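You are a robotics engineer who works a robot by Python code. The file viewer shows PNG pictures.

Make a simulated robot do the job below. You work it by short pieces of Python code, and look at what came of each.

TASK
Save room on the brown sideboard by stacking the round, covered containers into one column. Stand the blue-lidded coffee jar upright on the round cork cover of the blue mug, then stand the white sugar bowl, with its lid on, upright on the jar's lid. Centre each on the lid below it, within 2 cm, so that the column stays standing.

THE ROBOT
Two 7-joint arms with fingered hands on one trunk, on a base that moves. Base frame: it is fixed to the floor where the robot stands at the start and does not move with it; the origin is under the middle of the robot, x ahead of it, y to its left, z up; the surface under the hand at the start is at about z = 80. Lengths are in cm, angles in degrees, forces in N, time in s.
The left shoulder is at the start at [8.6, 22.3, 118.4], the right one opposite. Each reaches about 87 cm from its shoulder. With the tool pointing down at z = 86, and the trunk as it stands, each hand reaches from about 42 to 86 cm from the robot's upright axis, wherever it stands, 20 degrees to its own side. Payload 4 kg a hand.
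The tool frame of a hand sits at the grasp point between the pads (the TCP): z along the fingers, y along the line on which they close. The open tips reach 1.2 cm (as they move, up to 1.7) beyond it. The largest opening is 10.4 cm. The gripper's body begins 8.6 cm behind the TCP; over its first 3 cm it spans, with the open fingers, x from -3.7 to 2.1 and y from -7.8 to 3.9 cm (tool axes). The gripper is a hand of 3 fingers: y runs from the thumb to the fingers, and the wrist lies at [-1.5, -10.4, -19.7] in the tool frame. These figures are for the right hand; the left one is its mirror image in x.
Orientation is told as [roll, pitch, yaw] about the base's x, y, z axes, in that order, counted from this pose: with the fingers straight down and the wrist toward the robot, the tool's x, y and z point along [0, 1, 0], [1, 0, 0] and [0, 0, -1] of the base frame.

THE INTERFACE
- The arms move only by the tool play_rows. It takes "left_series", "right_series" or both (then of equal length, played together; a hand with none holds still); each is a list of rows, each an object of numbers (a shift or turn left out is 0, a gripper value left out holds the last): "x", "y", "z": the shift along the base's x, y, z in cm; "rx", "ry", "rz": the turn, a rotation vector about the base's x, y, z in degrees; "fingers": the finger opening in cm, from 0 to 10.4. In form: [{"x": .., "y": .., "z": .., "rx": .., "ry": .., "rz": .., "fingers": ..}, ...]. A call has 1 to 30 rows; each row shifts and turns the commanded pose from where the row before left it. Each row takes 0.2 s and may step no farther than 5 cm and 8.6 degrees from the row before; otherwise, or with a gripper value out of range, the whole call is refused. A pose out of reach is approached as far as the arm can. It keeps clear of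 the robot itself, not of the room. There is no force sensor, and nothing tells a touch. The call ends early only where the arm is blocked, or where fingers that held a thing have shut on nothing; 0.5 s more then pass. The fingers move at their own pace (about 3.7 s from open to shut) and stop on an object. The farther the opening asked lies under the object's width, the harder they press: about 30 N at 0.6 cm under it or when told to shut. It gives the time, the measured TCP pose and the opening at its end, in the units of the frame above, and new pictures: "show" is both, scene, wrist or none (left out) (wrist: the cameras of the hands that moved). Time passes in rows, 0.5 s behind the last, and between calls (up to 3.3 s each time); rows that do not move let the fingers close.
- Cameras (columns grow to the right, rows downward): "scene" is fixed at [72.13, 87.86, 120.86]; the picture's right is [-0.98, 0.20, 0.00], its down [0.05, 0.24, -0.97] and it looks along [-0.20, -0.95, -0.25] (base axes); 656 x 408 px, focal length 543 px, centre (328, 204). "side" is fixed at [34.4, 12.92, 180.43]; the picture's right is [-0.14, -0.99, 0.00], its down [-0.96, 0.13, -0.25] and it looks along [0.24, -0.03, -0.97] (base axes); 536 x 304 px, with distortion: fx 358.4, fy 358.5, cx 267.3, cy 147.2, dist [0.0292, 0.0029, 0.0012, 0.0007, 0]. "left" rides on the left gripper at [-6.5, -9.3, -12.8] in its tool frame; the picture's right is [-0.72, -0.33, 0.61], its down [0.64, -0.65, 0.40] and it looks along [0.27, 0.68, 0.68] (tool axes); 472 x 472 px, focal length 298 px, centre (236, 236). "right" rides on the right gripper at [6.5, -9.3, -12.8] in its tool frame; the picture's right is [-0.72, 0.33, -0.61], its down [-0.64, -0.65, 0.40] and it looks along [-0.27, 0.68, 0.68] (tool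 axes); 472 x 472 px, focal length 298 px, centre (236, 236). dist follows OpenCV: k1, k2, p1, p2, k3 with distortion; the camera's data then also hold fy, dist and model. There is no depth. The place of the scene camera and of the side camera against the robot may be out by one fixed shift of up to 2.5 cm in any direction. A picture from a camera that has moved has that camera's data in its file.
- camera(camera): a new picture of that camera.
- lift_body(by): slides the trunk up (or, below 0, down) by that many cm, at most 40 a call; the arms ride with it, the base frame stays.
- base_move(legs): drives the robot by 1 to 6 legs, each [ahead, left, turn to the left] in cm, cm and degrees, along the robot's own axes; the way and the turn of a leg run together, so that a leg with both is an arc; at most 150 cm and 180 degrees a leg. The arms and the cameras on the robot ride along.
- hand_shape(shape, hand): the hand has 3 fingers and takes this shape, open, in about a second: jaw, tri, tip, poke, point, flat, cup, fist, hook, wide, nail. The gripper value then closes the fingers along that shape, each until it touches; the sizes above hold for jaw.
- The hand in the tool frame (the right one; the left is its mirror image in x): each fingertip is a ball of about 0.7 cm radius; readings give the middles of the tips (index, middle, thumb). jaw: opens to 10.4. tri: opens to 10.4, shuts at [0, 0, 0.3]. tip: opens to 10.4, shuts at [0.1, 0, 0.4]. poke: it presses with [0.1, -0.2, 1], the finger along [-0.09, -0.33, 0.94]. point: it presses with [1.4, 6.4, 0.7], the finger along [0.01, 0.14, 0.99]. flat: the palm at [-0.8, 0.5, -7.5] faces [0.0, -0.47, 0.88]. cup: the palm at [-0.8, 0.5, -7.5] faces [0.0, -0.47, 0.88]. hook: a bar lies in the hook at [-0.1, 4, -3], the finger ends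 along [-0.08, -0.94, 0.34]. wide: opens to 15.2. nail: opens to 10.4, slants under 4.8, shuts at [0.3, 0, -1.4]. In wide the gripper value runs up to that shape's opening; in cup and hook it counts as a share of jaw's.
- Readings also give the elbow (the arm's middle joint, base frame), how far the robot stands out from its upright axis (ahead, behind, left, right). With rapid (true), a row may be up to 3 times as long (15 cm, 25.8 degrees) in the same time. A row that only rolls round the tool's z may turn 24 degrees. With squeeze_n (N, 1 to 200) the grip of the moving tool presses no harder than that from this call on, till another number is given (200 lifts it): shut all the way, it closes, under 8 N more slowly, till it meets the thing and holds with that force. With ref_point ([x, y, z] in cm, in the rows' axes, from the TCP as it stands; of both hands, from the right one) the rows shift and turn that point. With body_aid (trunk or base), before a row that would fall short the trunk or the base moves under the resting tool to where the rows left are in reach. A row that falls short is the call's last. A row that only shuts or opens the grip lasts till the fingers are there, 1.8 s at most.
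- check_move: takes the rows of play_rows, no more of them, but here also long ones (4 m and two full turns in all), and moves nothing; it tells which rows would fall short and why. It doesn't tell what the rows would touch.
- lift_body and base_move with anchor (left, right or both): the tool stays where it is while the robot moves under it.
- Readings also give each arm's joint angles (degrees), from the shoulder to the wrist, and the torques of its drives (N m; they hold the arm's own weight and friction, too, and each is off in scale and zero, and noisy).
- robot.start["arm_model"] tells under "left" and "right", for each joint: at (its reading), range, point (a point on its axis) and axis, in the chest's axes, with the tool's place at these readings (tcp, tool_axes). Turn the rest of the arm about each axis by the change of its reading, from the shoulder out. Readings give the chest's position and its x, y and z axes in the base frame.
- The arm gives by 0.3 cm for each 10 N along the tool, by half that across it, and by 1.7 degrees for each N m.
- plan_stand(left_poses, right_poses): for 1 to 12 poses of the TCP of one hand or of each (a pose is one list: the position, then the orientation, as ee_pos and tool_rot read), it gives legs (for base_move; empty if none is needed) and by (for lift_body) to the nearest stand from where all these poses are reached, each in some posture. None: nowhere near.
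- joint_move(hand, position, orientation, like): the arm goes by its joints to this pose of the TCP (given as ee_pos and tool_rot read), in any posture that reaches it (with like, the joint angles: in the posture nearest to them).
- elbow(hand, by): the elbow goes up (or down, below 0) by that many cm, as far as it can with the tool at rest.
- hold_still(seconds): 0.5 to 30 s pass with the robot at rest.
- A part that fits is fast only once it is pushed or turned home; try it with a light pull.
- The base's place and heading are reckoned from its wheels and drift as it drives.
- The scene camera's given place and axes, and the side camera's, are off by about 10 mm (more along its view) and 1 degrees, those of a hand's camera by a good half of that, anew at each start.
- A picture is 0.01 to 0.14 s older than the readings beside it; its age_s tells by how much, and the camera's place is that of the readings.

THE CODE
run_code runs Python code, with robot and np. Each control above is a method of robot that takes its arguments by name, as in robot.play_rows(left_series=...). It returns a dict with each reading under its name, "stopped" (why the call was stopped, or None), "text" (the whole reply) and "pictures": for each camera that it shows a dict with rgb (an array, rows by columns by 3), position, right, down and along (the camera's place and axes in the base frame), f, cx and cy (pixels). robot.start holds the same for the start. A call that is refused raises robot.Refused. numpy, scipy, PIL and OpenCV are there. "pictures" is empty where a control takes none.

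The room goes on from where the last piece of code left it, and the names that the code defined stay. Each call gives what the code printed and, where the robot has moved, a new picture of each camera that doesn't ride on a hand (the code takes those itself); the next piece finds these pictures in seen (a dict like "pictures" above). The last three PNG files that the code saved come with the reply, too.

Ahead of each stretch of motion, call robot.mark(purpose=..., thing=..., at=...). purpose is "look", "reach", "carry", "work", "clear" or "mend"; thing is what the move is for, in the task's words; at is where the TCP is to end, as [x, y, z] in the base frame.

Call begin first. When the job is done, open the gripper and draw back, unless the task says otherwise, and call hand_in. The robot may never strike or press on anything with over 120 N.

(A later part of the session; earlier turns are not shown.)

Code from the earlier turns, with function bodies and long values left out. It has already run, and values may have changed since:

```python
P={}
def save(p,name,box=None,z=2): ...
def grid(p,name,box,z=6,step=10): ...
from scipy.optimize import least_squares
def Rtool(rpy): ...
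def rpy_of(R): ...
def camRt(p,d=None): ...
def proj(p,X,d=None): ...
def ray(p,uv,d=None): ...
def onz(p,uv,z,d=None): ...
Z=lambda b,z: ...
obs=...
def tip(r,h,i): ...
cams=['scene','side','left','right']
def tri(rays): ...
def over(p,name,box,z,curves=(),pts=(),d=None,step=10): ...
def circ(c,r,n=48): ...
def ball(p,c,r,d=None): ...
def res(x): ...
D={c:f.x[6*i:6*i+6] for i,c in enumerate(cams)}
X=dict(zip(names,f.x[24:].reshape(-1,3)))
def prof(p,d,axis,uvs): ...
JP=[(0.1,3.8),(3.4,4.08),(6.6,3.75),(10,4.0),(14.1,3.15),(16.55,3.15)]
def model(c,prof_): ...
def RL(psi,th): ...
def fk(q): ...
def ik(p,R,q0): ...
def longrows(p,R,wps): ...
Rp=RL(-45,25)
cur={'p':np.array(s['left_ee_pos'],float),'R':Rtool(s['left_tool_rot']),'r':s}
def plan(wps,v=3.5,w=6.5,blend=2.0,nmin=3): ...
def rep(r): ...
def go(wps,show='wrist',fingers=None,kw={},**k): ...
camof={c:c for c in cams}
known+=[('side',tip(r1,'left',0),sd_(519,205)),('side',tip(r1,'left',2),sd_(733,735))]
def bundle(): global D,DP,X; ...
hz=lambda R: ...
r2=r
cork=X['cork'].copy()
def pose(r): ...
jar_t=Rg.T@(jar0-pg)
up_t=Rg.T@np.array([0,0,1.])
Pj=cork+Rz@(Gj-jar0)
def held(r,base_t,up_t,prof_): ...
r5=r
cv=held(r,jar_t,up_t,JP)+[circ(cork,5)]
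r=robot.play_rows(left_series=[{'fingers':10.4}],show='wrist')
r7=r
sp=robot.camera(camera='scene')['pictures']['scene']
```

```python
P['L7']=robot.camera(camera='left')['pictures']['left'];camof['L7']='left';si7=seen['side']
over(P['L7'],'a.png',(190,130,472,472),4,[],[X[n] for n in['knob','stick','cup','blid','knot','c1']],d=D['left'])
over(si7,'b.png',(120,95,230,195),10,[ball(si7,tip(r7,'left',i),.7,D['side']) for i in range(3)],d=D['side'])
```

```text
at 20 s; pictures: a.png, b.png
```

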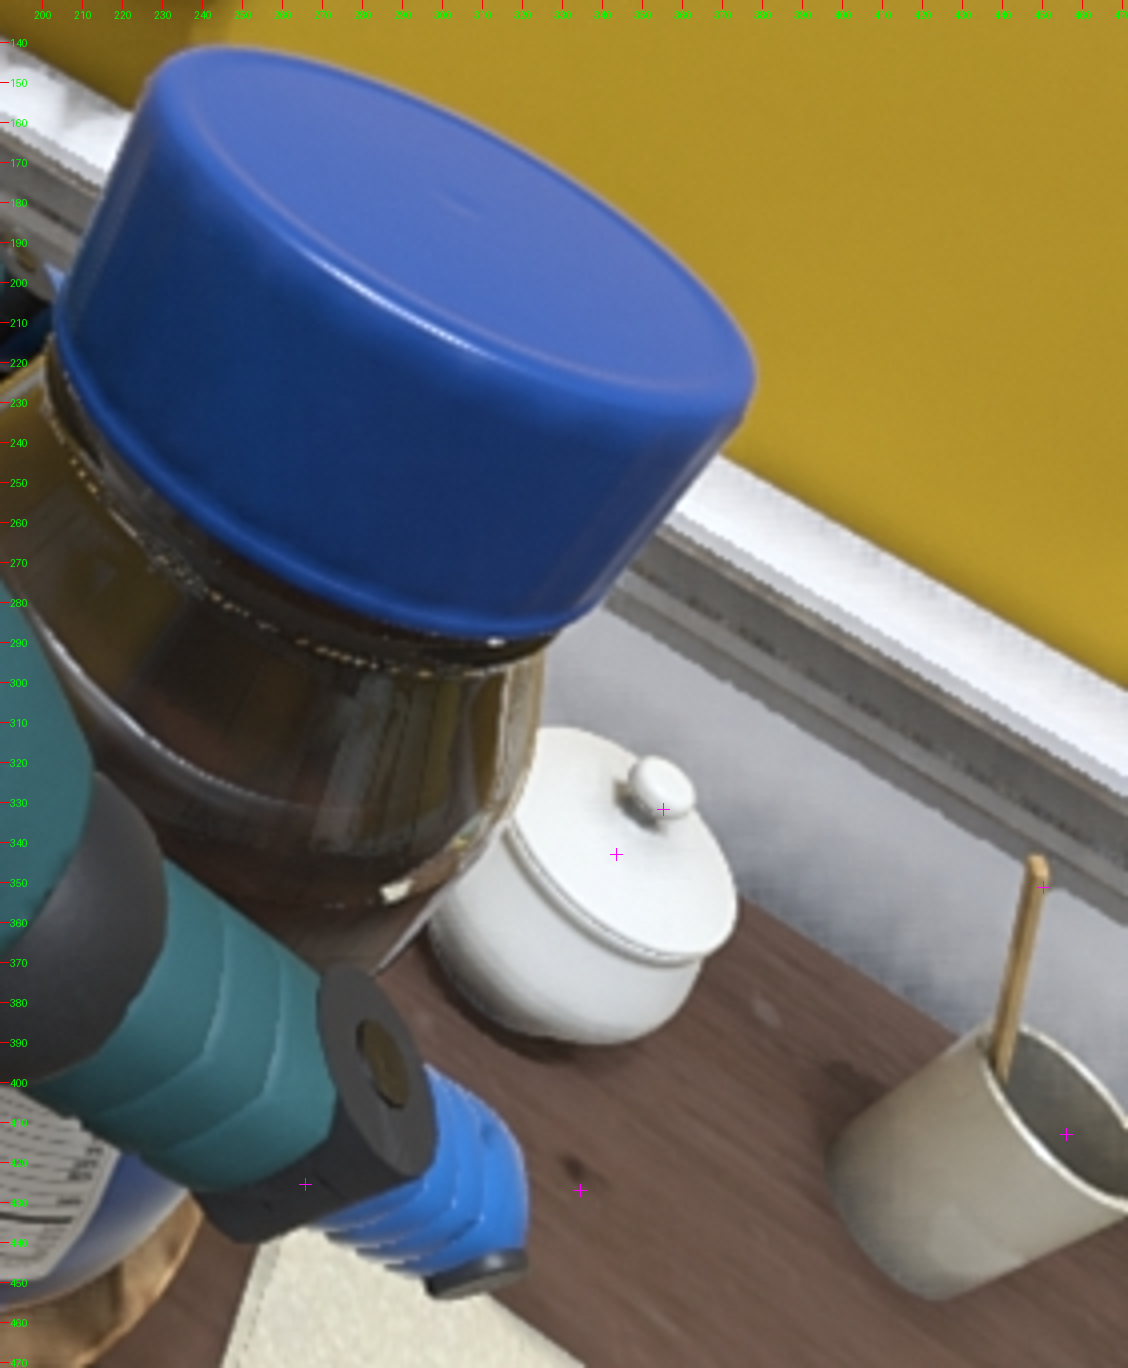

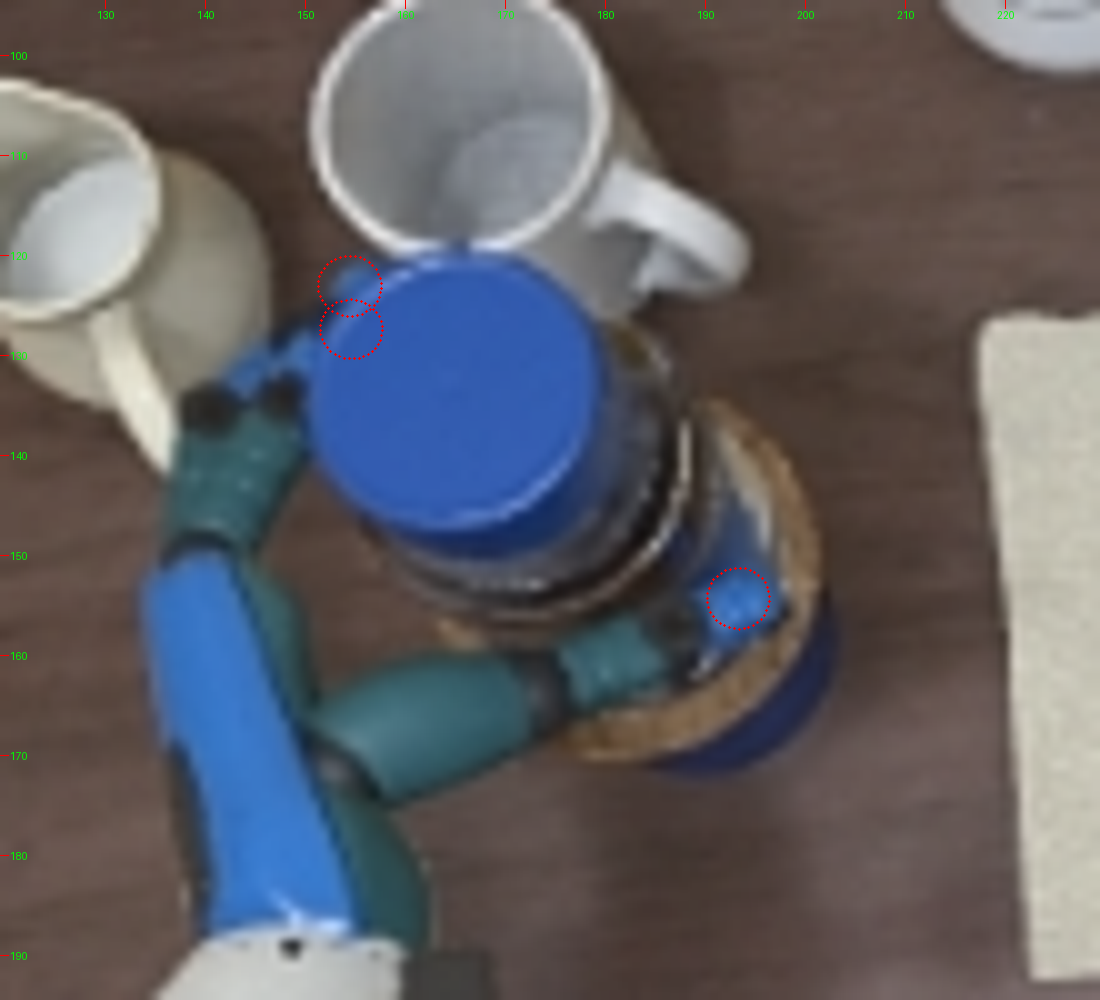

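```python
l2=Z((0,40),7);l7=Z((190,130),4);s7=Z((120,95),10);c7=Z((260,160),6)
del P['L5']
for n,uv in dict(knob=l2(108,157),stick=l2(727,82),cup=l2(1018,622),jar=(301.5,188)).items(): obs[n]['L2']=uv
for n,uv in dict(knob=l7(662,788),stick=l7(1038,864),knot=l7(574,1165),blid=l7(618,842)).items(): obs[n]['L7']=uv
obs['top']=dict(scene=c7(454,176),side=s7(456,389),L7=l7(456,204));X['top']=np.array([60,33.9,106.4])
known+=[('side',tip(r7,'left',2),s7(741,603)),('scene',tip(r7,'left',0),c7(224,594))]
import inspect
def bundle():
    global D,X,DP
    ex=[c for c in P if camof[c] in('left','right')];names=list(obs);n0=24+6*len(ex)
    def un(x):
        D={c:x[6*i:6*i+6] for i,c in enumerate(cams)};E={c:x[24+6*i:30+6*i] for i,c in enumerate(ex)}
        return D,E,{c:D[camof[c]]+E.get(c,0) for c in P},dict(zip(names,x[n0:].reshape(-1,3)))
    def res(x):
        D,E,DP,X=un(x);o=[]
        for n in names:
            for c,uv in obs[n].items(): o+=list((proj(P[c],X[n],DP[c])[0]-uv)/(.5 if c in('scene','side') else .9))
        for c,Xn,uv in known: o+=list((proj(P[c],Xn,D[c])[0]-uv)/(1.5 if c=='scene' else .7 if c=='side' else 3.5 if uv[1]>400 else 1.8))
        for c in cams: o+=list(D[c]/(np.array([1.5,1.5,1.8,.8,.8,.8]) if c in('scene','side') else np.array([.5,.5,1.,.6,.6,.6])))
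        for c in ex: o+=list(E[c]/np.array([.15,.15,.15,.25,.25,.25]))
        return np.array(o)
    f=least_squares(res,np.r_[np.concatenate([D[c] for c in cams]),np.zeros(6*len(ex)),np.concatenate([X[n] for n in names])],loss='soft_l1',f_scale=2)
    D,E,DP,X=un(f.x);print(f.cost,len(f.fun),D,E)
    for n in ['knob','blid','cork','top','jar','knot','stick','cup','wmug']: print(n,X[n])
bundle()
ax=(X['knob']+X['blid'])/2
print('bowl L2');prof(P['L2'],DP['L2'],ax,[l2(*a) for a in[(401,385),(398,430),(403,465),(420,520),(428,580),(420,635),(395,675),(350,715),(308,752)]])
print('handle',onz(P['side'],s7(750,258),85.5,D['side']),onz(P['side'],s7(620,165),87.5,D['side']))
```

```text
23.56079155623864 208 {'scene': array([ 0.82,  1.26, -1.91, -0.54, -0.58,  0.54]), 'side': array([-2.15, -0.24,  0.38,  0.14, -0.14,  0.09]), 'left': array([ 0.06,  0.32,  1.94,  0.91,  0.03, -0.02]), 'right': array([ 0.61, -0.23,  0.07,  0.56, -0.21, -0.39])} {'left': array([ 0.  , -0.04, -0.01,  0.17, -0.01,  0.09]), 'right': array([-0.01, -0.03, -0.05,  0.09, -0.04, -0.02]), 'L1': array([ 0.01, -0.01, -0.04, -0.  , -0.1 , -0.14]), 'L2': array([-0.11, -0.07, -0.03,  0.1 , -0.08, -0.  ]), 'L7': array([-0.02,  0.31, -0.02, -0.19,  0.06,  0.04])}
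knob [79.1  20.89 88.93]
blid [79.1  20.86 86.56]
cork [59.86 33.92 89.76]
top [ 59.73  33.74 106.56]
jar [51.25 -0.9  96.67]
knot [73.48 17.52 80.05]
stick [79.12 12.73 93.32]
cup [79.05  6.93 86.98]
wmug [73.1  37.42 89.25]
bowl L2
  r 3.89 z 86.76
  r 3.89 z 86.02
  r 4.00 z 85.46
  r 4.30 z 84.61
  r 4.49 z 83.60
  r 4.44 z 82.57
  r 4.11 z 81.72
  r 3.47 z 80.77
  r 2.88 z 79.88
handle [69.41 30.71 85.5 ] [71.85 33.66 87.5 ]
at 20 s; pictures: none, as the robot has not moved
```

```python
top=X['top'].copy();bowl0=np.array([79.1,20.88,80.05])
BP=[(0,2.9),(1.65,4.1),(3.2,4.47),(6.5,3.88),(8.88,.95)]
def seg(a,b,r0,r1,n=5): return [(np.array(a)+(np.array(b)-np.array(a))*u,r0+(r1-r0)*u) for u in np.linspace(0,1,n)]
HS={'index':seg([-.63,5.85,.3],[-.8,5.2,-1.3],.7,.7,3)+seg([-.8,5.2,-1.3],[-1.1,4.4,-3.9],.7,.8,4)+seg([-1.1,4.4,-3.9],[-1.4,2.8,-8.1],.8,.9),
'middle':seg([1.06,5.9,.4],[1,6.6,-1.3],.7,.7,3)+seg([1,6.6,-1.3],[1,6.5,-4.2],.7,.8,4)+seg([1,6.5,-4.2],[.9,3,-8.3],.8,.9),
'thumb':seg([0,-5.9,.2],[0,-5.3,-1.9],.8,.85,3)+seg([0,-5.3,-1.9],[-.3,-4,-5],.85,1,4)+seg([-.5,-3.3,-7],[-.8,-2.3,-10],1.6,1.5),
'palm':seg([-.8,1.8,-9.2],[-.8,-3.5,-13],1.7,2)+seg([2,1.8,-9.2],[2,-3.5,-13],1.7,2),
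'wrist':seg([1,-5,-14],[1.5,-10.4,-19.7],3.3,5.5),'cam':[(np.array([-6.5,-9.3,-12.8]),2.5)]}
def cyl(c,r,z0,z1): 
    def f(p):
        a=np.linalg.norm(p[:,:2]-np.array(c)[:2],axis=1)-r;b=np.maximum(z0-p[:,2],p[:,2]-z1)
        return np.minimum(np.maximum(a,b),0)+np.hypot(np.maximum(a,0),np.maximum(b,0))
    return f
def cloud(pts,r): pts=np.array(pts);return lambda p:np.linalg.norm(p[:,None]-pts[None],axis=2).min(1)-r
bz=np.linspace(0,9.4,80);br=np.interp(bz,[0,.7,1.65,2.5,3.5,4.55,5.4,6,6.7,7.8,9.4],[2.9,3.47,4.1,4.42,4.47,4.3,4,3.89,3.89,1,1])
OB={'jar':cyl(top,4,89,102),'cap':cyl(top,3.2,100,106.6),'mug':cyl(cork,5,80,89.8),'bh':cloud([[66,33,86],[66,33,83]],1.8),'wmug':cyl(X['wmug'],4.2,80,89.4),'wh':cloud([[70,31.4,85.5],[71,32.6,87],[70.5,32,83.5]],1),
'cup':cyl(X['cup'],2.6,80,87.1),'stick':cloud(np.linspace([79,8.5,86.5],X['stick'],10),.4),'table':lambda p:np.hypot(p[:,2]-80.1,np.maximum(47.5-p[:,0],0)),
'bowl':lambda p:np.hypot(np.linalg.norm(p[:,:2]-bowl0[:2],axis=1)[:,None]-br,(p[:,2]-bowl0[2])[:,None]-bz).min(1)}
def clear(poses,q=None,verbose=False):
    q=np.array(cur['r']['left_joint angles']) if q is None else q;best={}
    for i,(p,R) in enumerate(poses):
        q,e=ik(p,R,q);pts=fk(q)[2]
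        parts={k:(np.array([p+R@a for a,_ in v]),np.array([b for _,b in v])) for k,v in HS.items()}
        parts['fore']=(np.linspace(pts[3],pts[5],12),np.full(12,5.))
        for o,fn in OB.items():
            for k,(pp,rr) in parts.items():
                d=(fn(pp)-rr).min()
                if o not in best or d<best[o][0]: best[o]=(round(float(d),2),k,i)
    print(best,q.round(),'elbow',pts[3].round(),e);return q
Rb=RL(-12,30);Gb=bowl0+[0,0,2.92]+.15*hz(Rb)+.1*Rb[:,1]
pre=Gb-3.5*hz(Rb)+[0,0,5.5]
w1=[(cur['p']-7.5*hz(Rp)+[0,0,7],Rp),([54,34,113],RL(-40,27)),([62,21,113],RL(-22,30)),(Gb-8*hz(Rb)+[0,-1.5,15],Rb),(pre,Rb)]
rows,poses=plan(w1,v=1);q=clear(poses)
print(np.array([p for p,_ in poses])[:14].round(1))
for ps,th in[(-12,30),(-12,25),(-20,30),(-5,30)]:
    R_=RL(ps,th);G=bowl0+[0,0,3.3]+.15*hz(R_)+.1*R_[:,1]
    clear([(G+u*(-3.5*hz(R_)+[0,0,5.5]),R_) for u in np.linspace(1,0,12)],q)
rows,poses=plan(w1);print(len(rows),robot.check_move(left_series=rows)['text'])
```

```text
{'jar': (0.41, 'thumb', 0), 'cap': (1.21, 'thumb', 0), 'mug': (4.93, 'palm', 63), 'bh': (5.98, 'palm', 64), 'wmug': (3.53, 'middle', 64), 'wh': (3.27, 'middle', 64), 'cup': (6.61, 'thumb', 64), 'stick': (5.47, 'thumb', 61), 'table': (6.55, 'middle', 64), 'bowl': (2.39, 'thumb', 64)} [ 33.  19. -25.  80. -27. -67. 137.] elbow [28. 30. 94.] 2.6345919536652218e-05
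[[ 59.9  33.8  99.6]
 [ 59.6  34.2 100. ]
 [ 59.1  34.7 100.7]
 [ 58.6  35.2 101.4]
 [ 58.1  35.7 102.1]
 [ 57.6  36.2 102.7]
 [ 57.   36.7 103.4]
 [ 56.6  37.2 104.1]
 [ 56.1  37.6 104.8]
 [ 55.6  37.9 105.5]
 [ 55.3  38.1 106.2]
 [ 55.   38.  106.9]
 [ 54.8  37.7 107.7]
 [ 54.6  37.3 108.4]]
{'jar': (5.74, 'palm', 0), 'cap': (9.1, 'palm', 0), 'mug': (5.03, 'palm', 0), 'bh': (5.66, 'palm', 5), 'wmug': (3.58, 'middle', 0), 'wh': (3.37, 'middle', 2), 'cup': (4.85, 'thumb', 11), 'stick': (5.4, 'thumb', 3), 'table': (1.43, 'middle', 11), 'bowl': (0.16, 'thumb', 11)} [ 38.  15. -27.  61. -32. -57. 146.] elbow [30. 27. 95.] 9.964337399992473e-05
{'jar': (5.57, 'palm', 0), 'cap': (9.19, 'palm', 0), 'mug': (4.68, 'palm', 0), 'bh': (5.3, 'palm', 4), 'wmug': (3.52, 'middle', 0), 'wh': (3.16, 'middle', 1), 'cup': (4.85, 'thumb', 11), 'stick': (5.39, 'thumb', 3), 'table': (1.42, 'middle', 11), 'bowl': (0.17, 'thumb', 11)} [ 37.  15. -27.  60. -38. -54. 153.] elbow [30. 27. 94.] 0.00010430349345824652
{'jar': (4.79, 'palm', 0), 'cap': (6.74, 'wrist', 0), 'mug': (4.37, 'palm', 0), 'bh': (4.76, 'palm', 4), 'wmug': (2.93, 'middle', 0), 'wh': (3.13, 'palm', 9), 'cup': (5.14, 'thumb', 11), 'stick': (6.13, 'thumb', 5), 'table': (1.43, 'middle', 11), 'bowl': (0.16, 'thumb', 11)} [ 36.  19. -27.  65. -27. -50. 140.] elbow [29. 29. 95.] 8.709035830634093e-05
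{'jar': (6.58, 'palm', 0), 'cap': (9.93, 'palm', 0), 'mug': (5.85, 'palm', 0), 'bh': (6.3, 'middle', 0), 'wmug': (4.36, 'middle', 1), 'wh': (3.51, 'middle', 3), 'cup': (4.74, 'thumb', 11), 'stick': (4.72, 'thumb', 0), 'table': (1.43, 'middle', 11), 'bowl': (0.16, 'thumb', 11)} [ 41.  12. -27.  56. -36. -63. 151.] elbow [31. 25. 96.] 0.0001192823680185029
20 every row is in reach
left fingertips at the last pose, as now bent (base frame): [[77.5, 27.3, 89.3], [76.7, 27.5, 87.7], [74.6, 15.7, 88.7]]
at 22 s; pictures: scene, side
```

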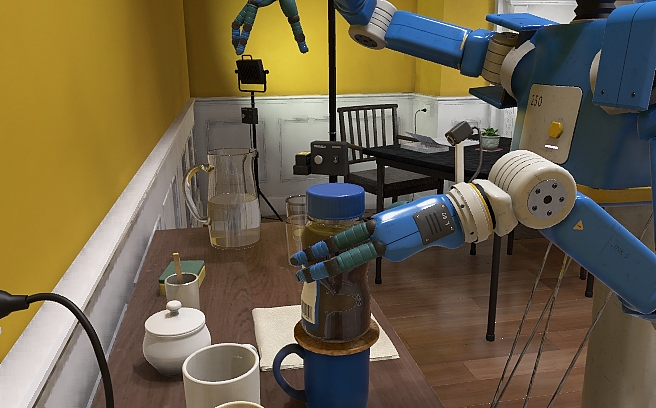

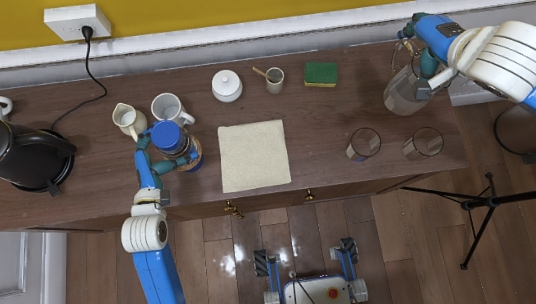

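```python
back=cur['p']-8*hz(Rp)+[0,0,9]
w1=[([54,32,114],RL(-38,27)),([61,21,112],RL(-22,30)),(Gb-8*hz(Rb)+[0,-2,15],Rb),(pre,Rb)]
keep=dict(cur);cur['p']=back
_,poses=plan(w1,v=1);clear(poses);cur.update(keep)
dmin=min((OB['cap'](np.array([p+R@a for v in HS.values() for a,_ in v]))-np.array([b for v in HS.values() for _,b in v])).min() for p,R in poses)
assert dmin>2.5,dmin
robot.mark(purpose='clear',thing='blue-lidded coffee jar',at=[float(a) for a in back])
r=go([(back,Rp)],v=3,show='none')
assert not r['stopped']
robot.mark(purpose='reach',thing='white sugar bowl',at=[float(a) for a in Gb])
r=go(w1,v=3.3);r8=r
P['L8']=r['pictures']['left'];camof['L8']='left'
over(P['L8'],'a.png',(0,0,472,472),2.5,model(bowl0,BP),[X[n] for n in['knob','stick','cup','blid','knot','c1']],d=D['left'],step=20)
sp=robot.camera(camera='side')['pictures']['side']
over(sp,'b.png',(180,45,290,135),10,[ball(sp,tip(r,'left',i),.7,D['side']) for i in range(3)]+model(bowl0,BP[2:]),d=D['side'])
sp=robot.camera(camera='scene')['pictures']['scene']
over(sp,'c.png',(130,170,410,408),5,[ball(sp,tip(r,'left',i),.7,D['scene']) for i in range(3)]+[circ(top,3.15)],d=D['scene'])
```

```text
{'jar': (3.76, 'middle', 35), 'cap': (2.65, 'middle', 29), 'mug': (4.93, 'palm', 52), 'bh': (5.98, 'palm', 52), 'wmug': (3.53, 'middle', 52), 'wh': (3.27, 'middle', 52), 'cup': (6.61, 'thumb', 52), 'stick': (5.42, 'thumb', 49), 'table': (6.55, 'middle', 52), 'bowl': (2.39, 'thumb', 52)} [ 33.  19. -25.  80. -27. -67. 137.] elbow [28. 30. 94.] 2.614374638199024e-05
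{'stopped': None, 't': 23.5, 'left_ee_pos': [54.39, 39.31, 108.67], 'left_tool_rot': [-64.6, -0.2, 45.4], 'left_width': 9.71, 'left_fingertips': [[-0.64, 5.91, 0.3], [1.06, 5.89, 0.35], [-0.05, -5.96, 0.2]], 'left_joint angles': [3.2, 35.8, 32.5, 125.5, 50.9, -69.6, 70.5], 'left_joint torques': [6.61, 8.72, 3.01, 3.5, 0.04, 1.0, -0.04], 'left_elbow': [11.61, 42.4, 93.23], 'chest position': [0.29, 0.16, 117.66], 'robot x, y, heading': [-0.12, -0.02, 0.1]}
aim [ 54.44  39.3  108.38] [-65.   0.  45.] 7 rows
{'stopped': None, 't': 28.2, 'left_ee_pos': [75.51, 21.71, 88.76], 'left_tool_rot': [-59.8, -0.2, 78.1], 'left_width': 9.71, 'left_fingertips': [[-0.64, 5.91, 0.3], [1.06, 5.89, 0.35], [-0.05, -5.96, 0.2]], 'left_joint angles': [32.9, 20.7, -26.7, 81.8, -25.7, -68.9, 137.3], 'left_joint torques': [15.39, 3.43, 3.66, 5.08, -0.62, 0.45, -0.05], 'left_elbow': [27.92, 30.25, 94.03], 'chest position': [0.4, 0.02, 117.65], 'robot x, y, heading': [-0.12, -0.02, 0.1]}
aim [75.84 21.67 88.47] [-60.   0.  78.] 18 rows
at 30 s; pictures: scene, side, a.png, b.png, c.png
```

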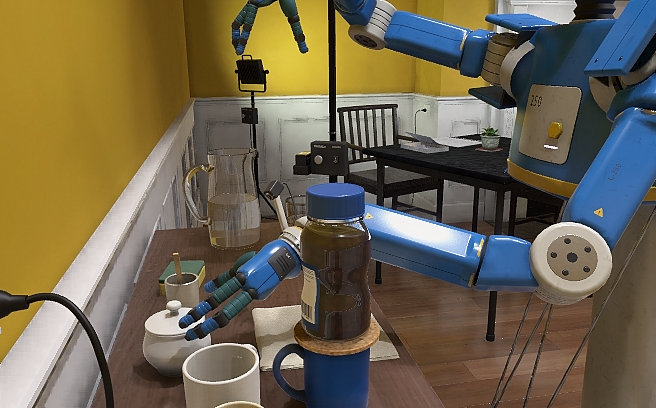

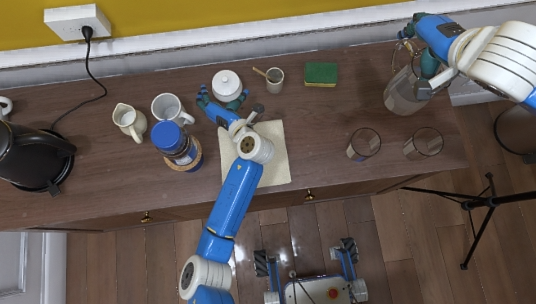

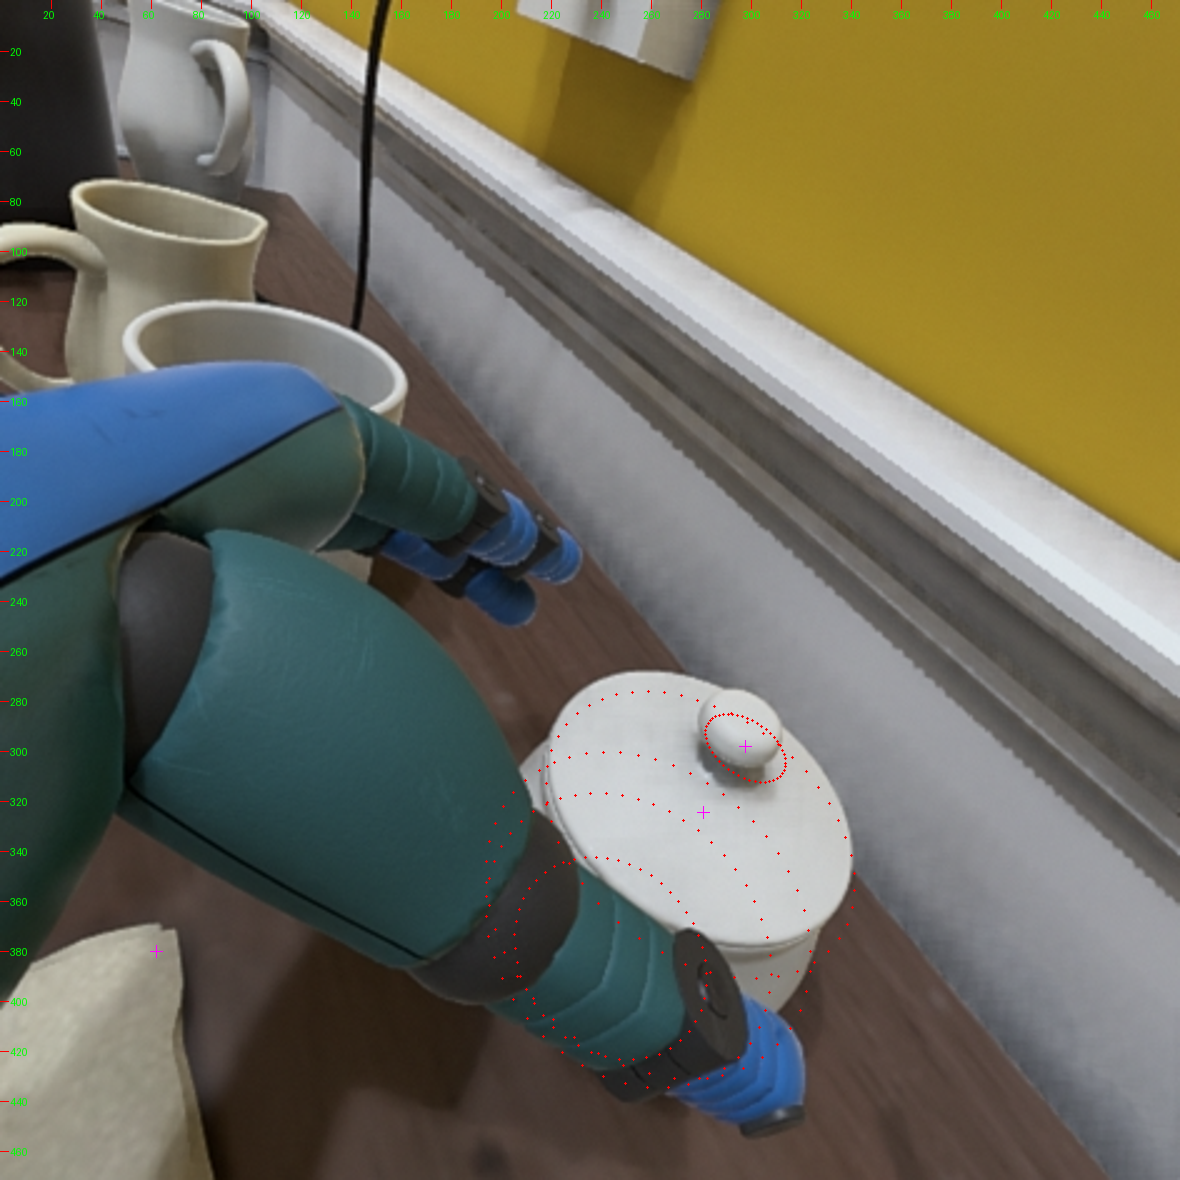

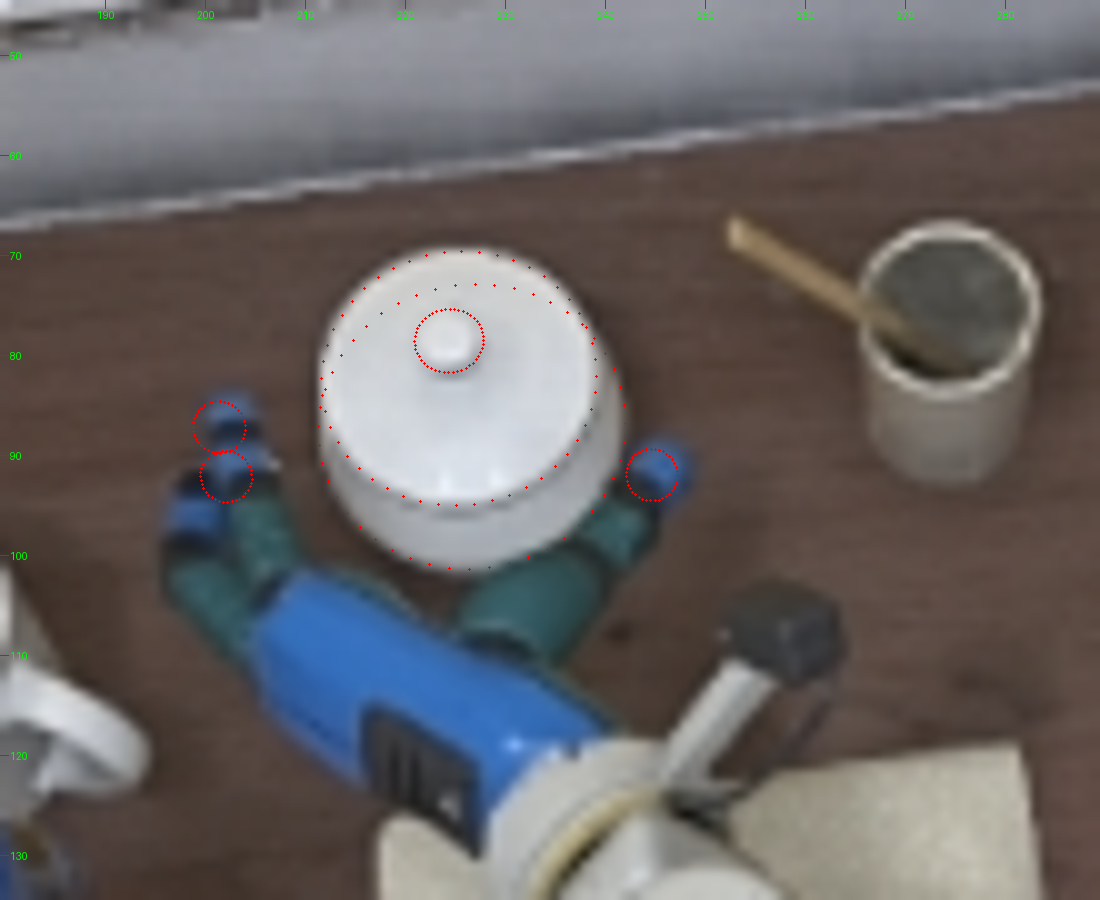

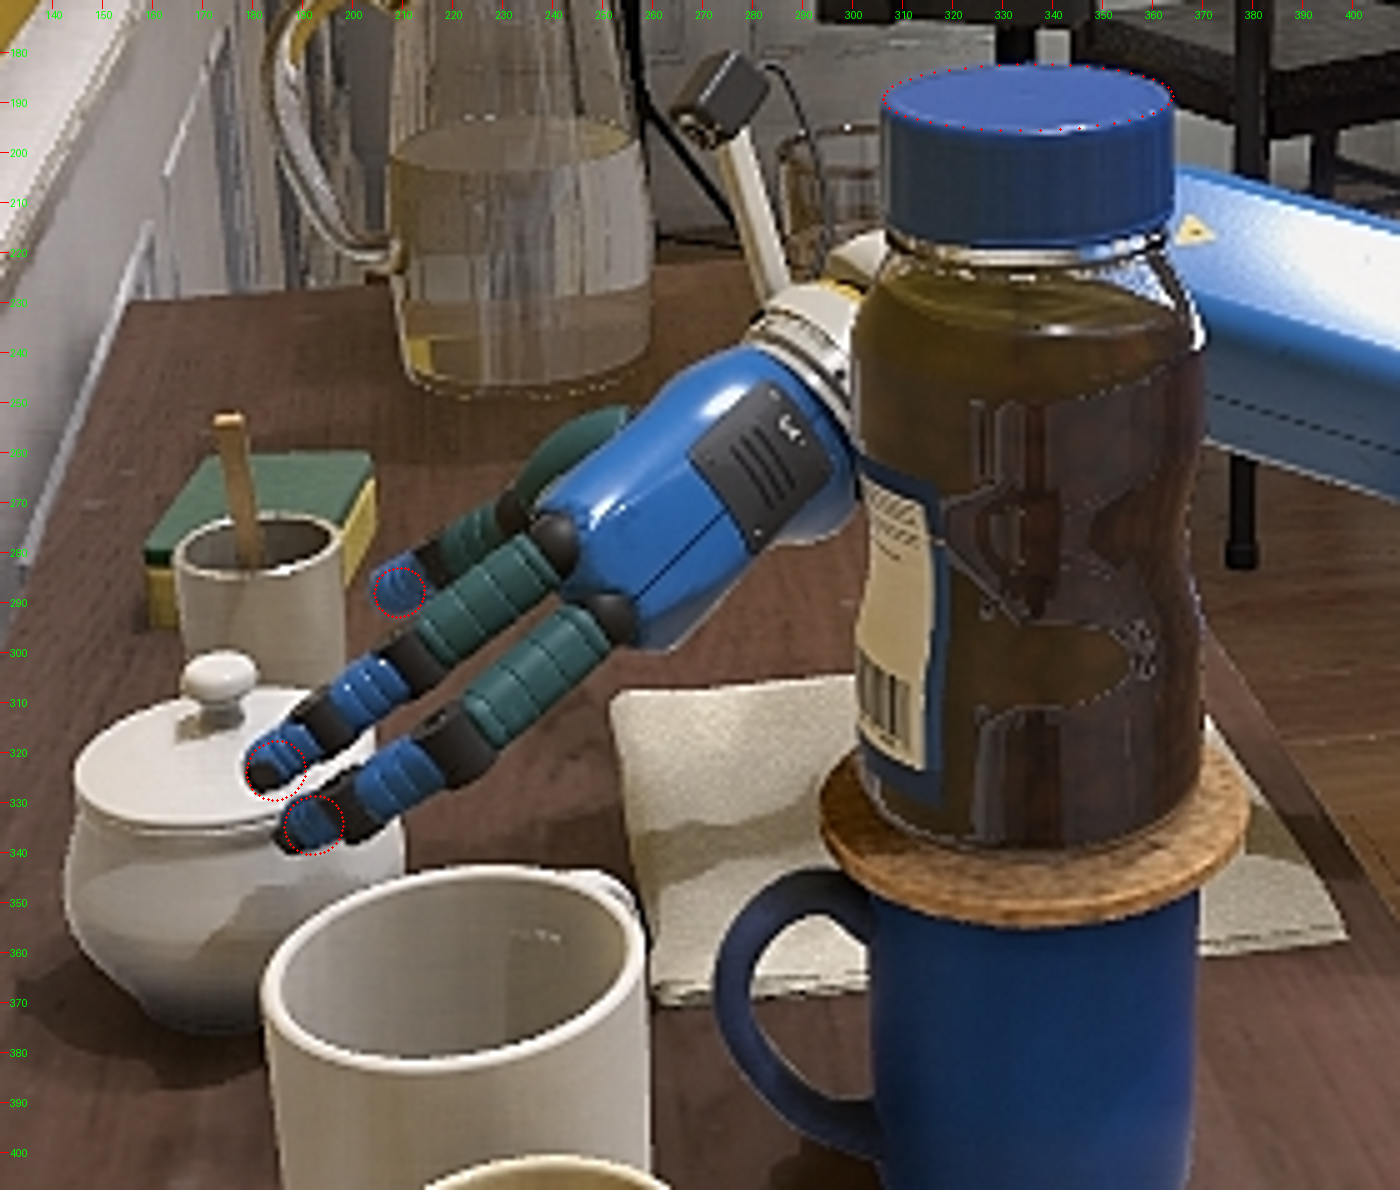

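```python
s8=Z((180,45),10);c8=Z((130,170),5)
for i,a,b in[(2,s8(661,466),c8(397,581)),(0,s8(229,418),c8(274,763))]:
    print(tri([ray(P['side'],a,D['side']),ray(P['scene'],b,D['scene'])])-tip(r8,'left',i))
L=P['L8'];print(camRt(L,D['left']))
print(onz(L,(740/2.5,728/2.5),X['knob'][2],D['left']),X['knob'])
print(onz(L,(494/2.5,1162/2.5),X['knot'][2],D['left']),X['knot'])
def fitcirc(p,d,uvs,c0,r0,fixr=False,fixz=False):
    def e(x):
        z=c0[2] if fixz else x[2];rr=r0 if fixr else x[3]
        return [np.linalg.norm(onz(p,uv,z,d)[:2]-x[:2])-rr for uv in uvs]
    f=least_squares(e,np.r_[c0,r0]);return f.x,np.abs(f.fun).max()
uv=np.array([(546,770),(560,712),(600,680),(650,670),(700,679),(800,752),(840,815),(852,865),(838,908),(800,935),(750,943),(620,895),(570,835)])/2.5
print(fitcirc(L,D['left'],uv,X['blid'],3.88,fixr=True),fitcirc(L,D['left'],uv,X['blid'],3.88,fixz=True))
```

```text
[ 0.09 -0.28  0.26]
[ 0.12 -0.3   0.1 ]
(array([[ 0.8 , -0.1 ,  0.59],
       [-0.51, -0.63,  0.59],
       [ 0.31, -0.77, -0.56]]), array([67.09, 15.2 , 99.69]))
[79.36 21.37 88.93] [79.1  20.89 88.93]
[73.77 17.92 80.05] [73.48 17.52 80.05]
(array([79.29, 21.39, 86.8 ,  3.88]), np.float64(0.13475053562629125)) (array([ 79.52,  21.51, 205.54,   3.95]), np.float64(0.13615961487789274))
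at 30 s; pictures: none, as the robot has not moved
```

```python
bowlA=bowl0+[.05,.4,0]
Gb=bowlA+[0,0,3.25]+.1*hz(Rb)-np.array([-.3,.04,.3])
robot.mark(purpose='reach',thing='white sugar bowl',at=[float(a) for a in Gb])
r=go([(Gb-1.8*hz(Rb)+[0,0,1.6],Rb),(Gb,Rb)],v=1.6,blend=.6);r9=r
def look_bowl(r,cv):
    over(r['pictures']['left'],'a.png',(80,130,380,472),3,cv,d=D['left'],step=20)
    sp=robot.camera(camera='side')['pictures']['side']
    over(sp,'b.png',(180,45,290,135),10,model(bowl0,BP[3:]),d=D['side'])
    sp=robot.camera(camera='scene')['pictures']['scene']
    over(sp,'c.png',(120,250,280,400),7,model(bowl0,BP[2:]),d=D['scene'])
look_bowl(r,model(bowlA,BP))
```

```text
{'stopped': None, 't': 31.8, 'left_ee_pos': [79.36, 21.2, 83.49], 'left_tool_rot': [-59.9, -0.2, 78.0], 'left_width': 9.71, 'left_fingertips': [[-0.64, 5.91, 0.3], [1.06, 5.89, 0.35], [-0.05, -5.96, 0.2]], 'left_joint angles': [38.4, 16.5, -28.9, 62.1, -30.3, -58.5, 146.4], 'left_joint torques': [15.58, 3.05, 3.28, 5.3, -0.6, 0.13, 0.02], 'left_elbow': [30.08, 27.66, 95.12], 'chest position': [0.42, 0.01, 117.68], 'robot x, y, heading': [-0.12, -0.02, 0.1]}
aim [79.55 21.22 83.  ] [-60.   0.  78.] 7 rows
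at 33 s; pictures: scene, side, a.png, b.png, c.png
```

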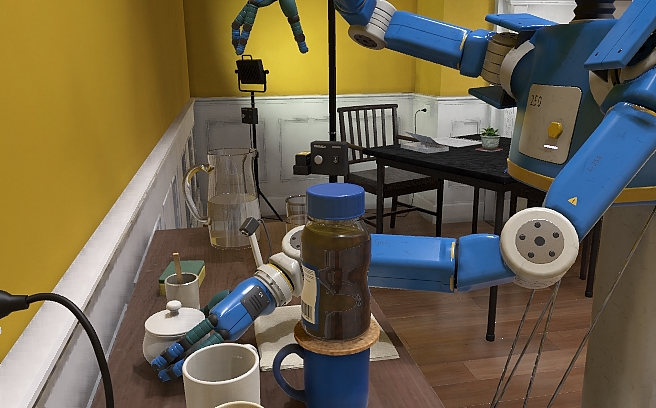

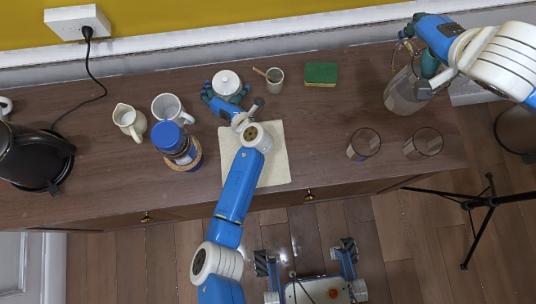

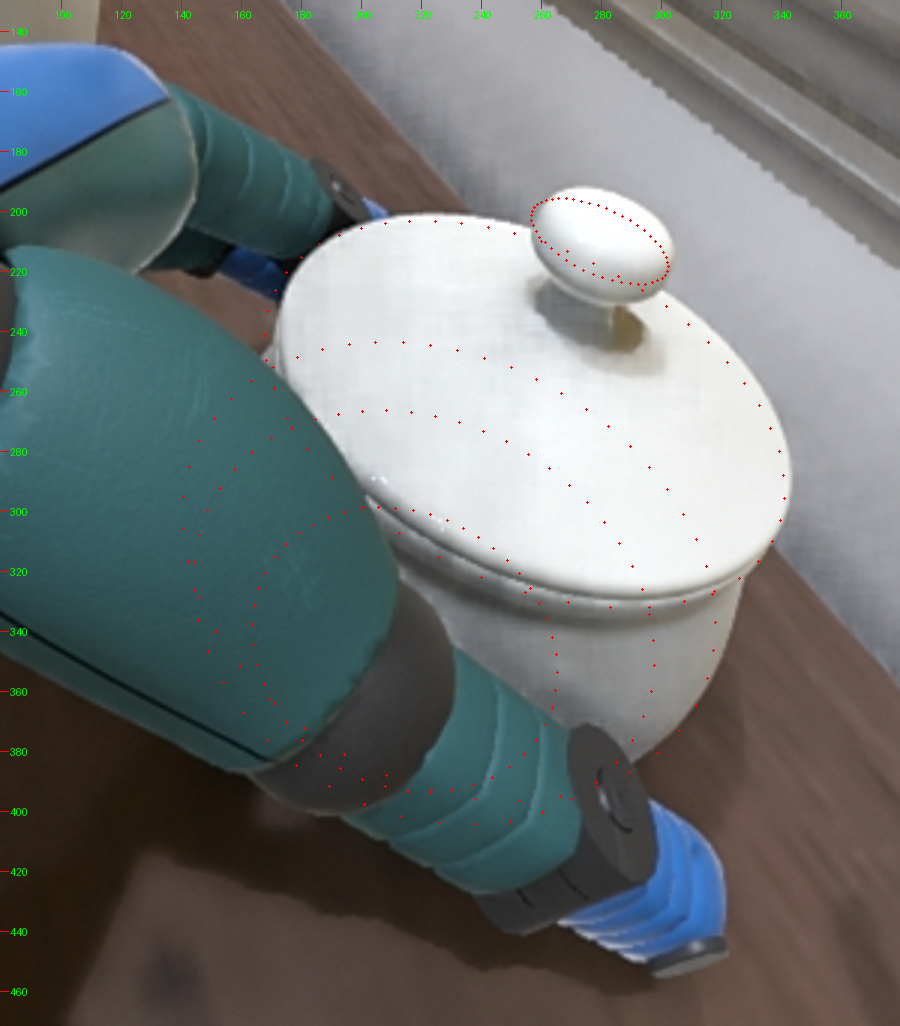

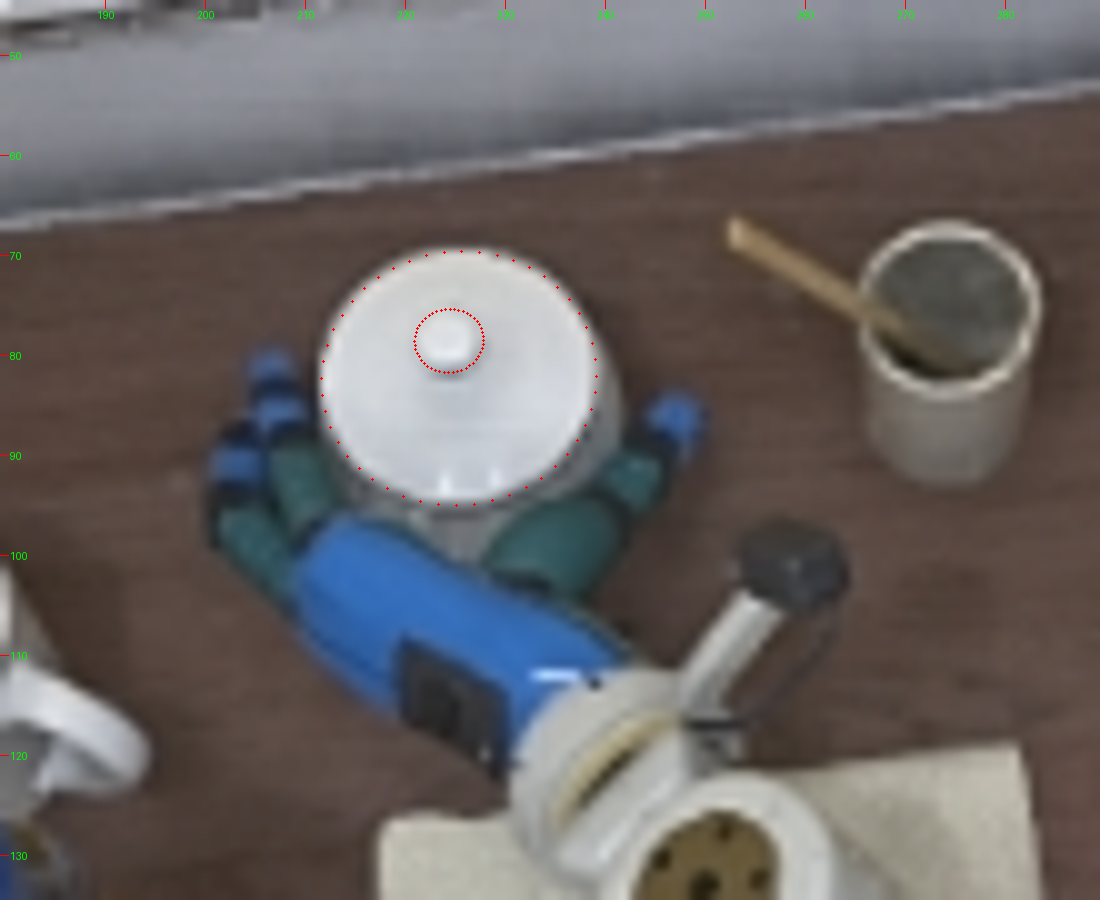

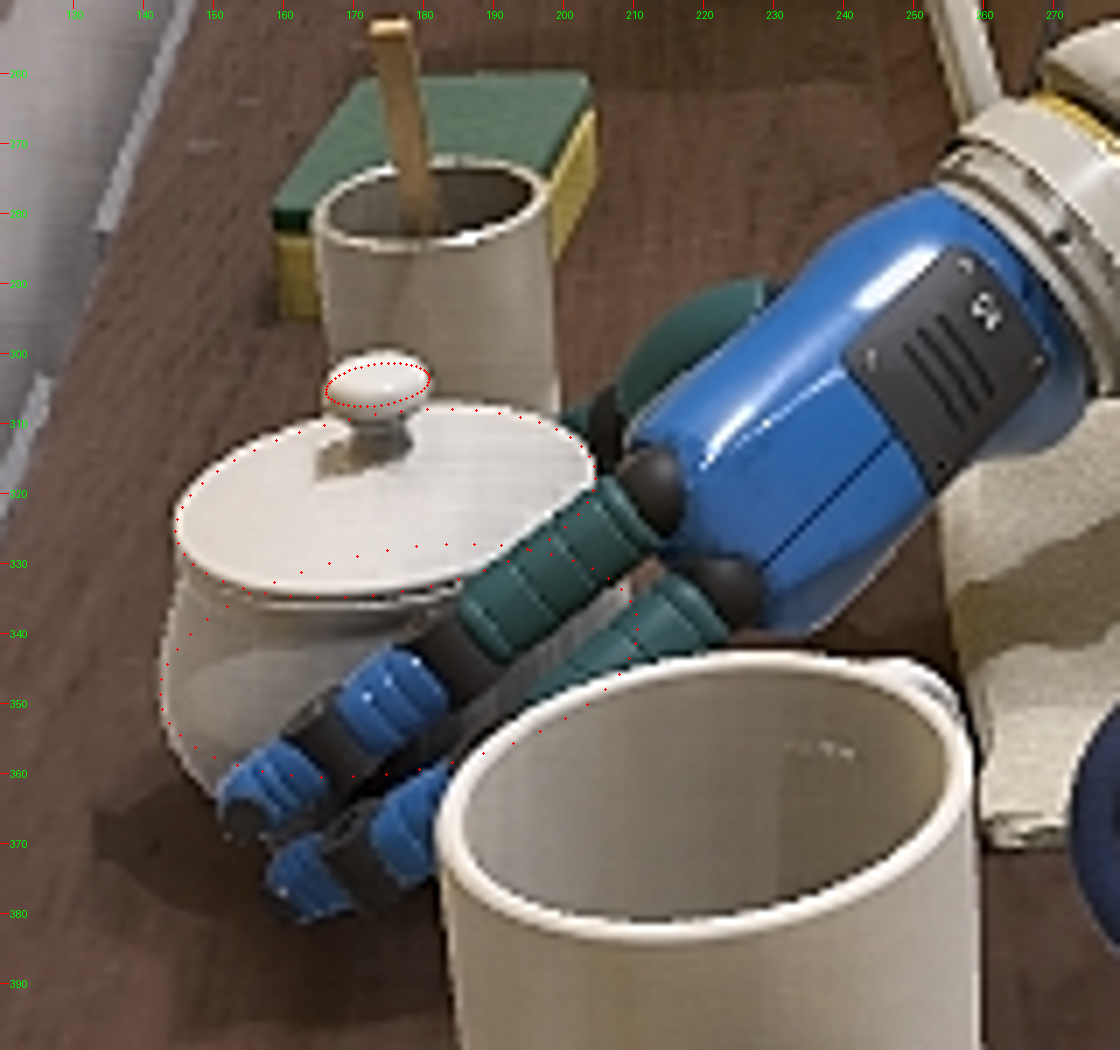

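```python
r=robot.play_rows(left_series=[{'fingers':7.0},{}],squeeze_n=16,show='wrist');rep(r);r10=r
look_bowl(r,model(bowlA,BP))
print([tip(r,'left',i)-bowlA for i in range(3)])
```

```text
{'stopped': None, 't': 36.2, 'left_ee_pos': [79.35, 21.07, 83.3], 'left_tool_rot': [-59.8, -0.3, 78.0], 'left_width': 8.2, 'left_fingertips': [[-0.56, 4.82, 0.42], [1.09, 4.84, 0.41], [-0.02, -4.7, 0.38]], 'left_joint angles': [38.5, 16.5, -28.9, 61.9, -30.3, -58.5, 146.4], 'left_joint torques': [17.01, 4.03, 3.24, 4.73, -0.78, 0.2, 0.13], 'left_elbow': [30.06, 27.49, 95.32], 'chest position': [0.41, -0.0, 117.68], 'robot x, y, heading': [-0.12, -0.02, 0.1]}
[array([1.83, 4.37, 3.55]), array([1.02, 4.57, 2.13]), array([-0.45, -4.88,  3.05])]
at 36 s; pictures: scene, side, a.png, b.png, c.png
```

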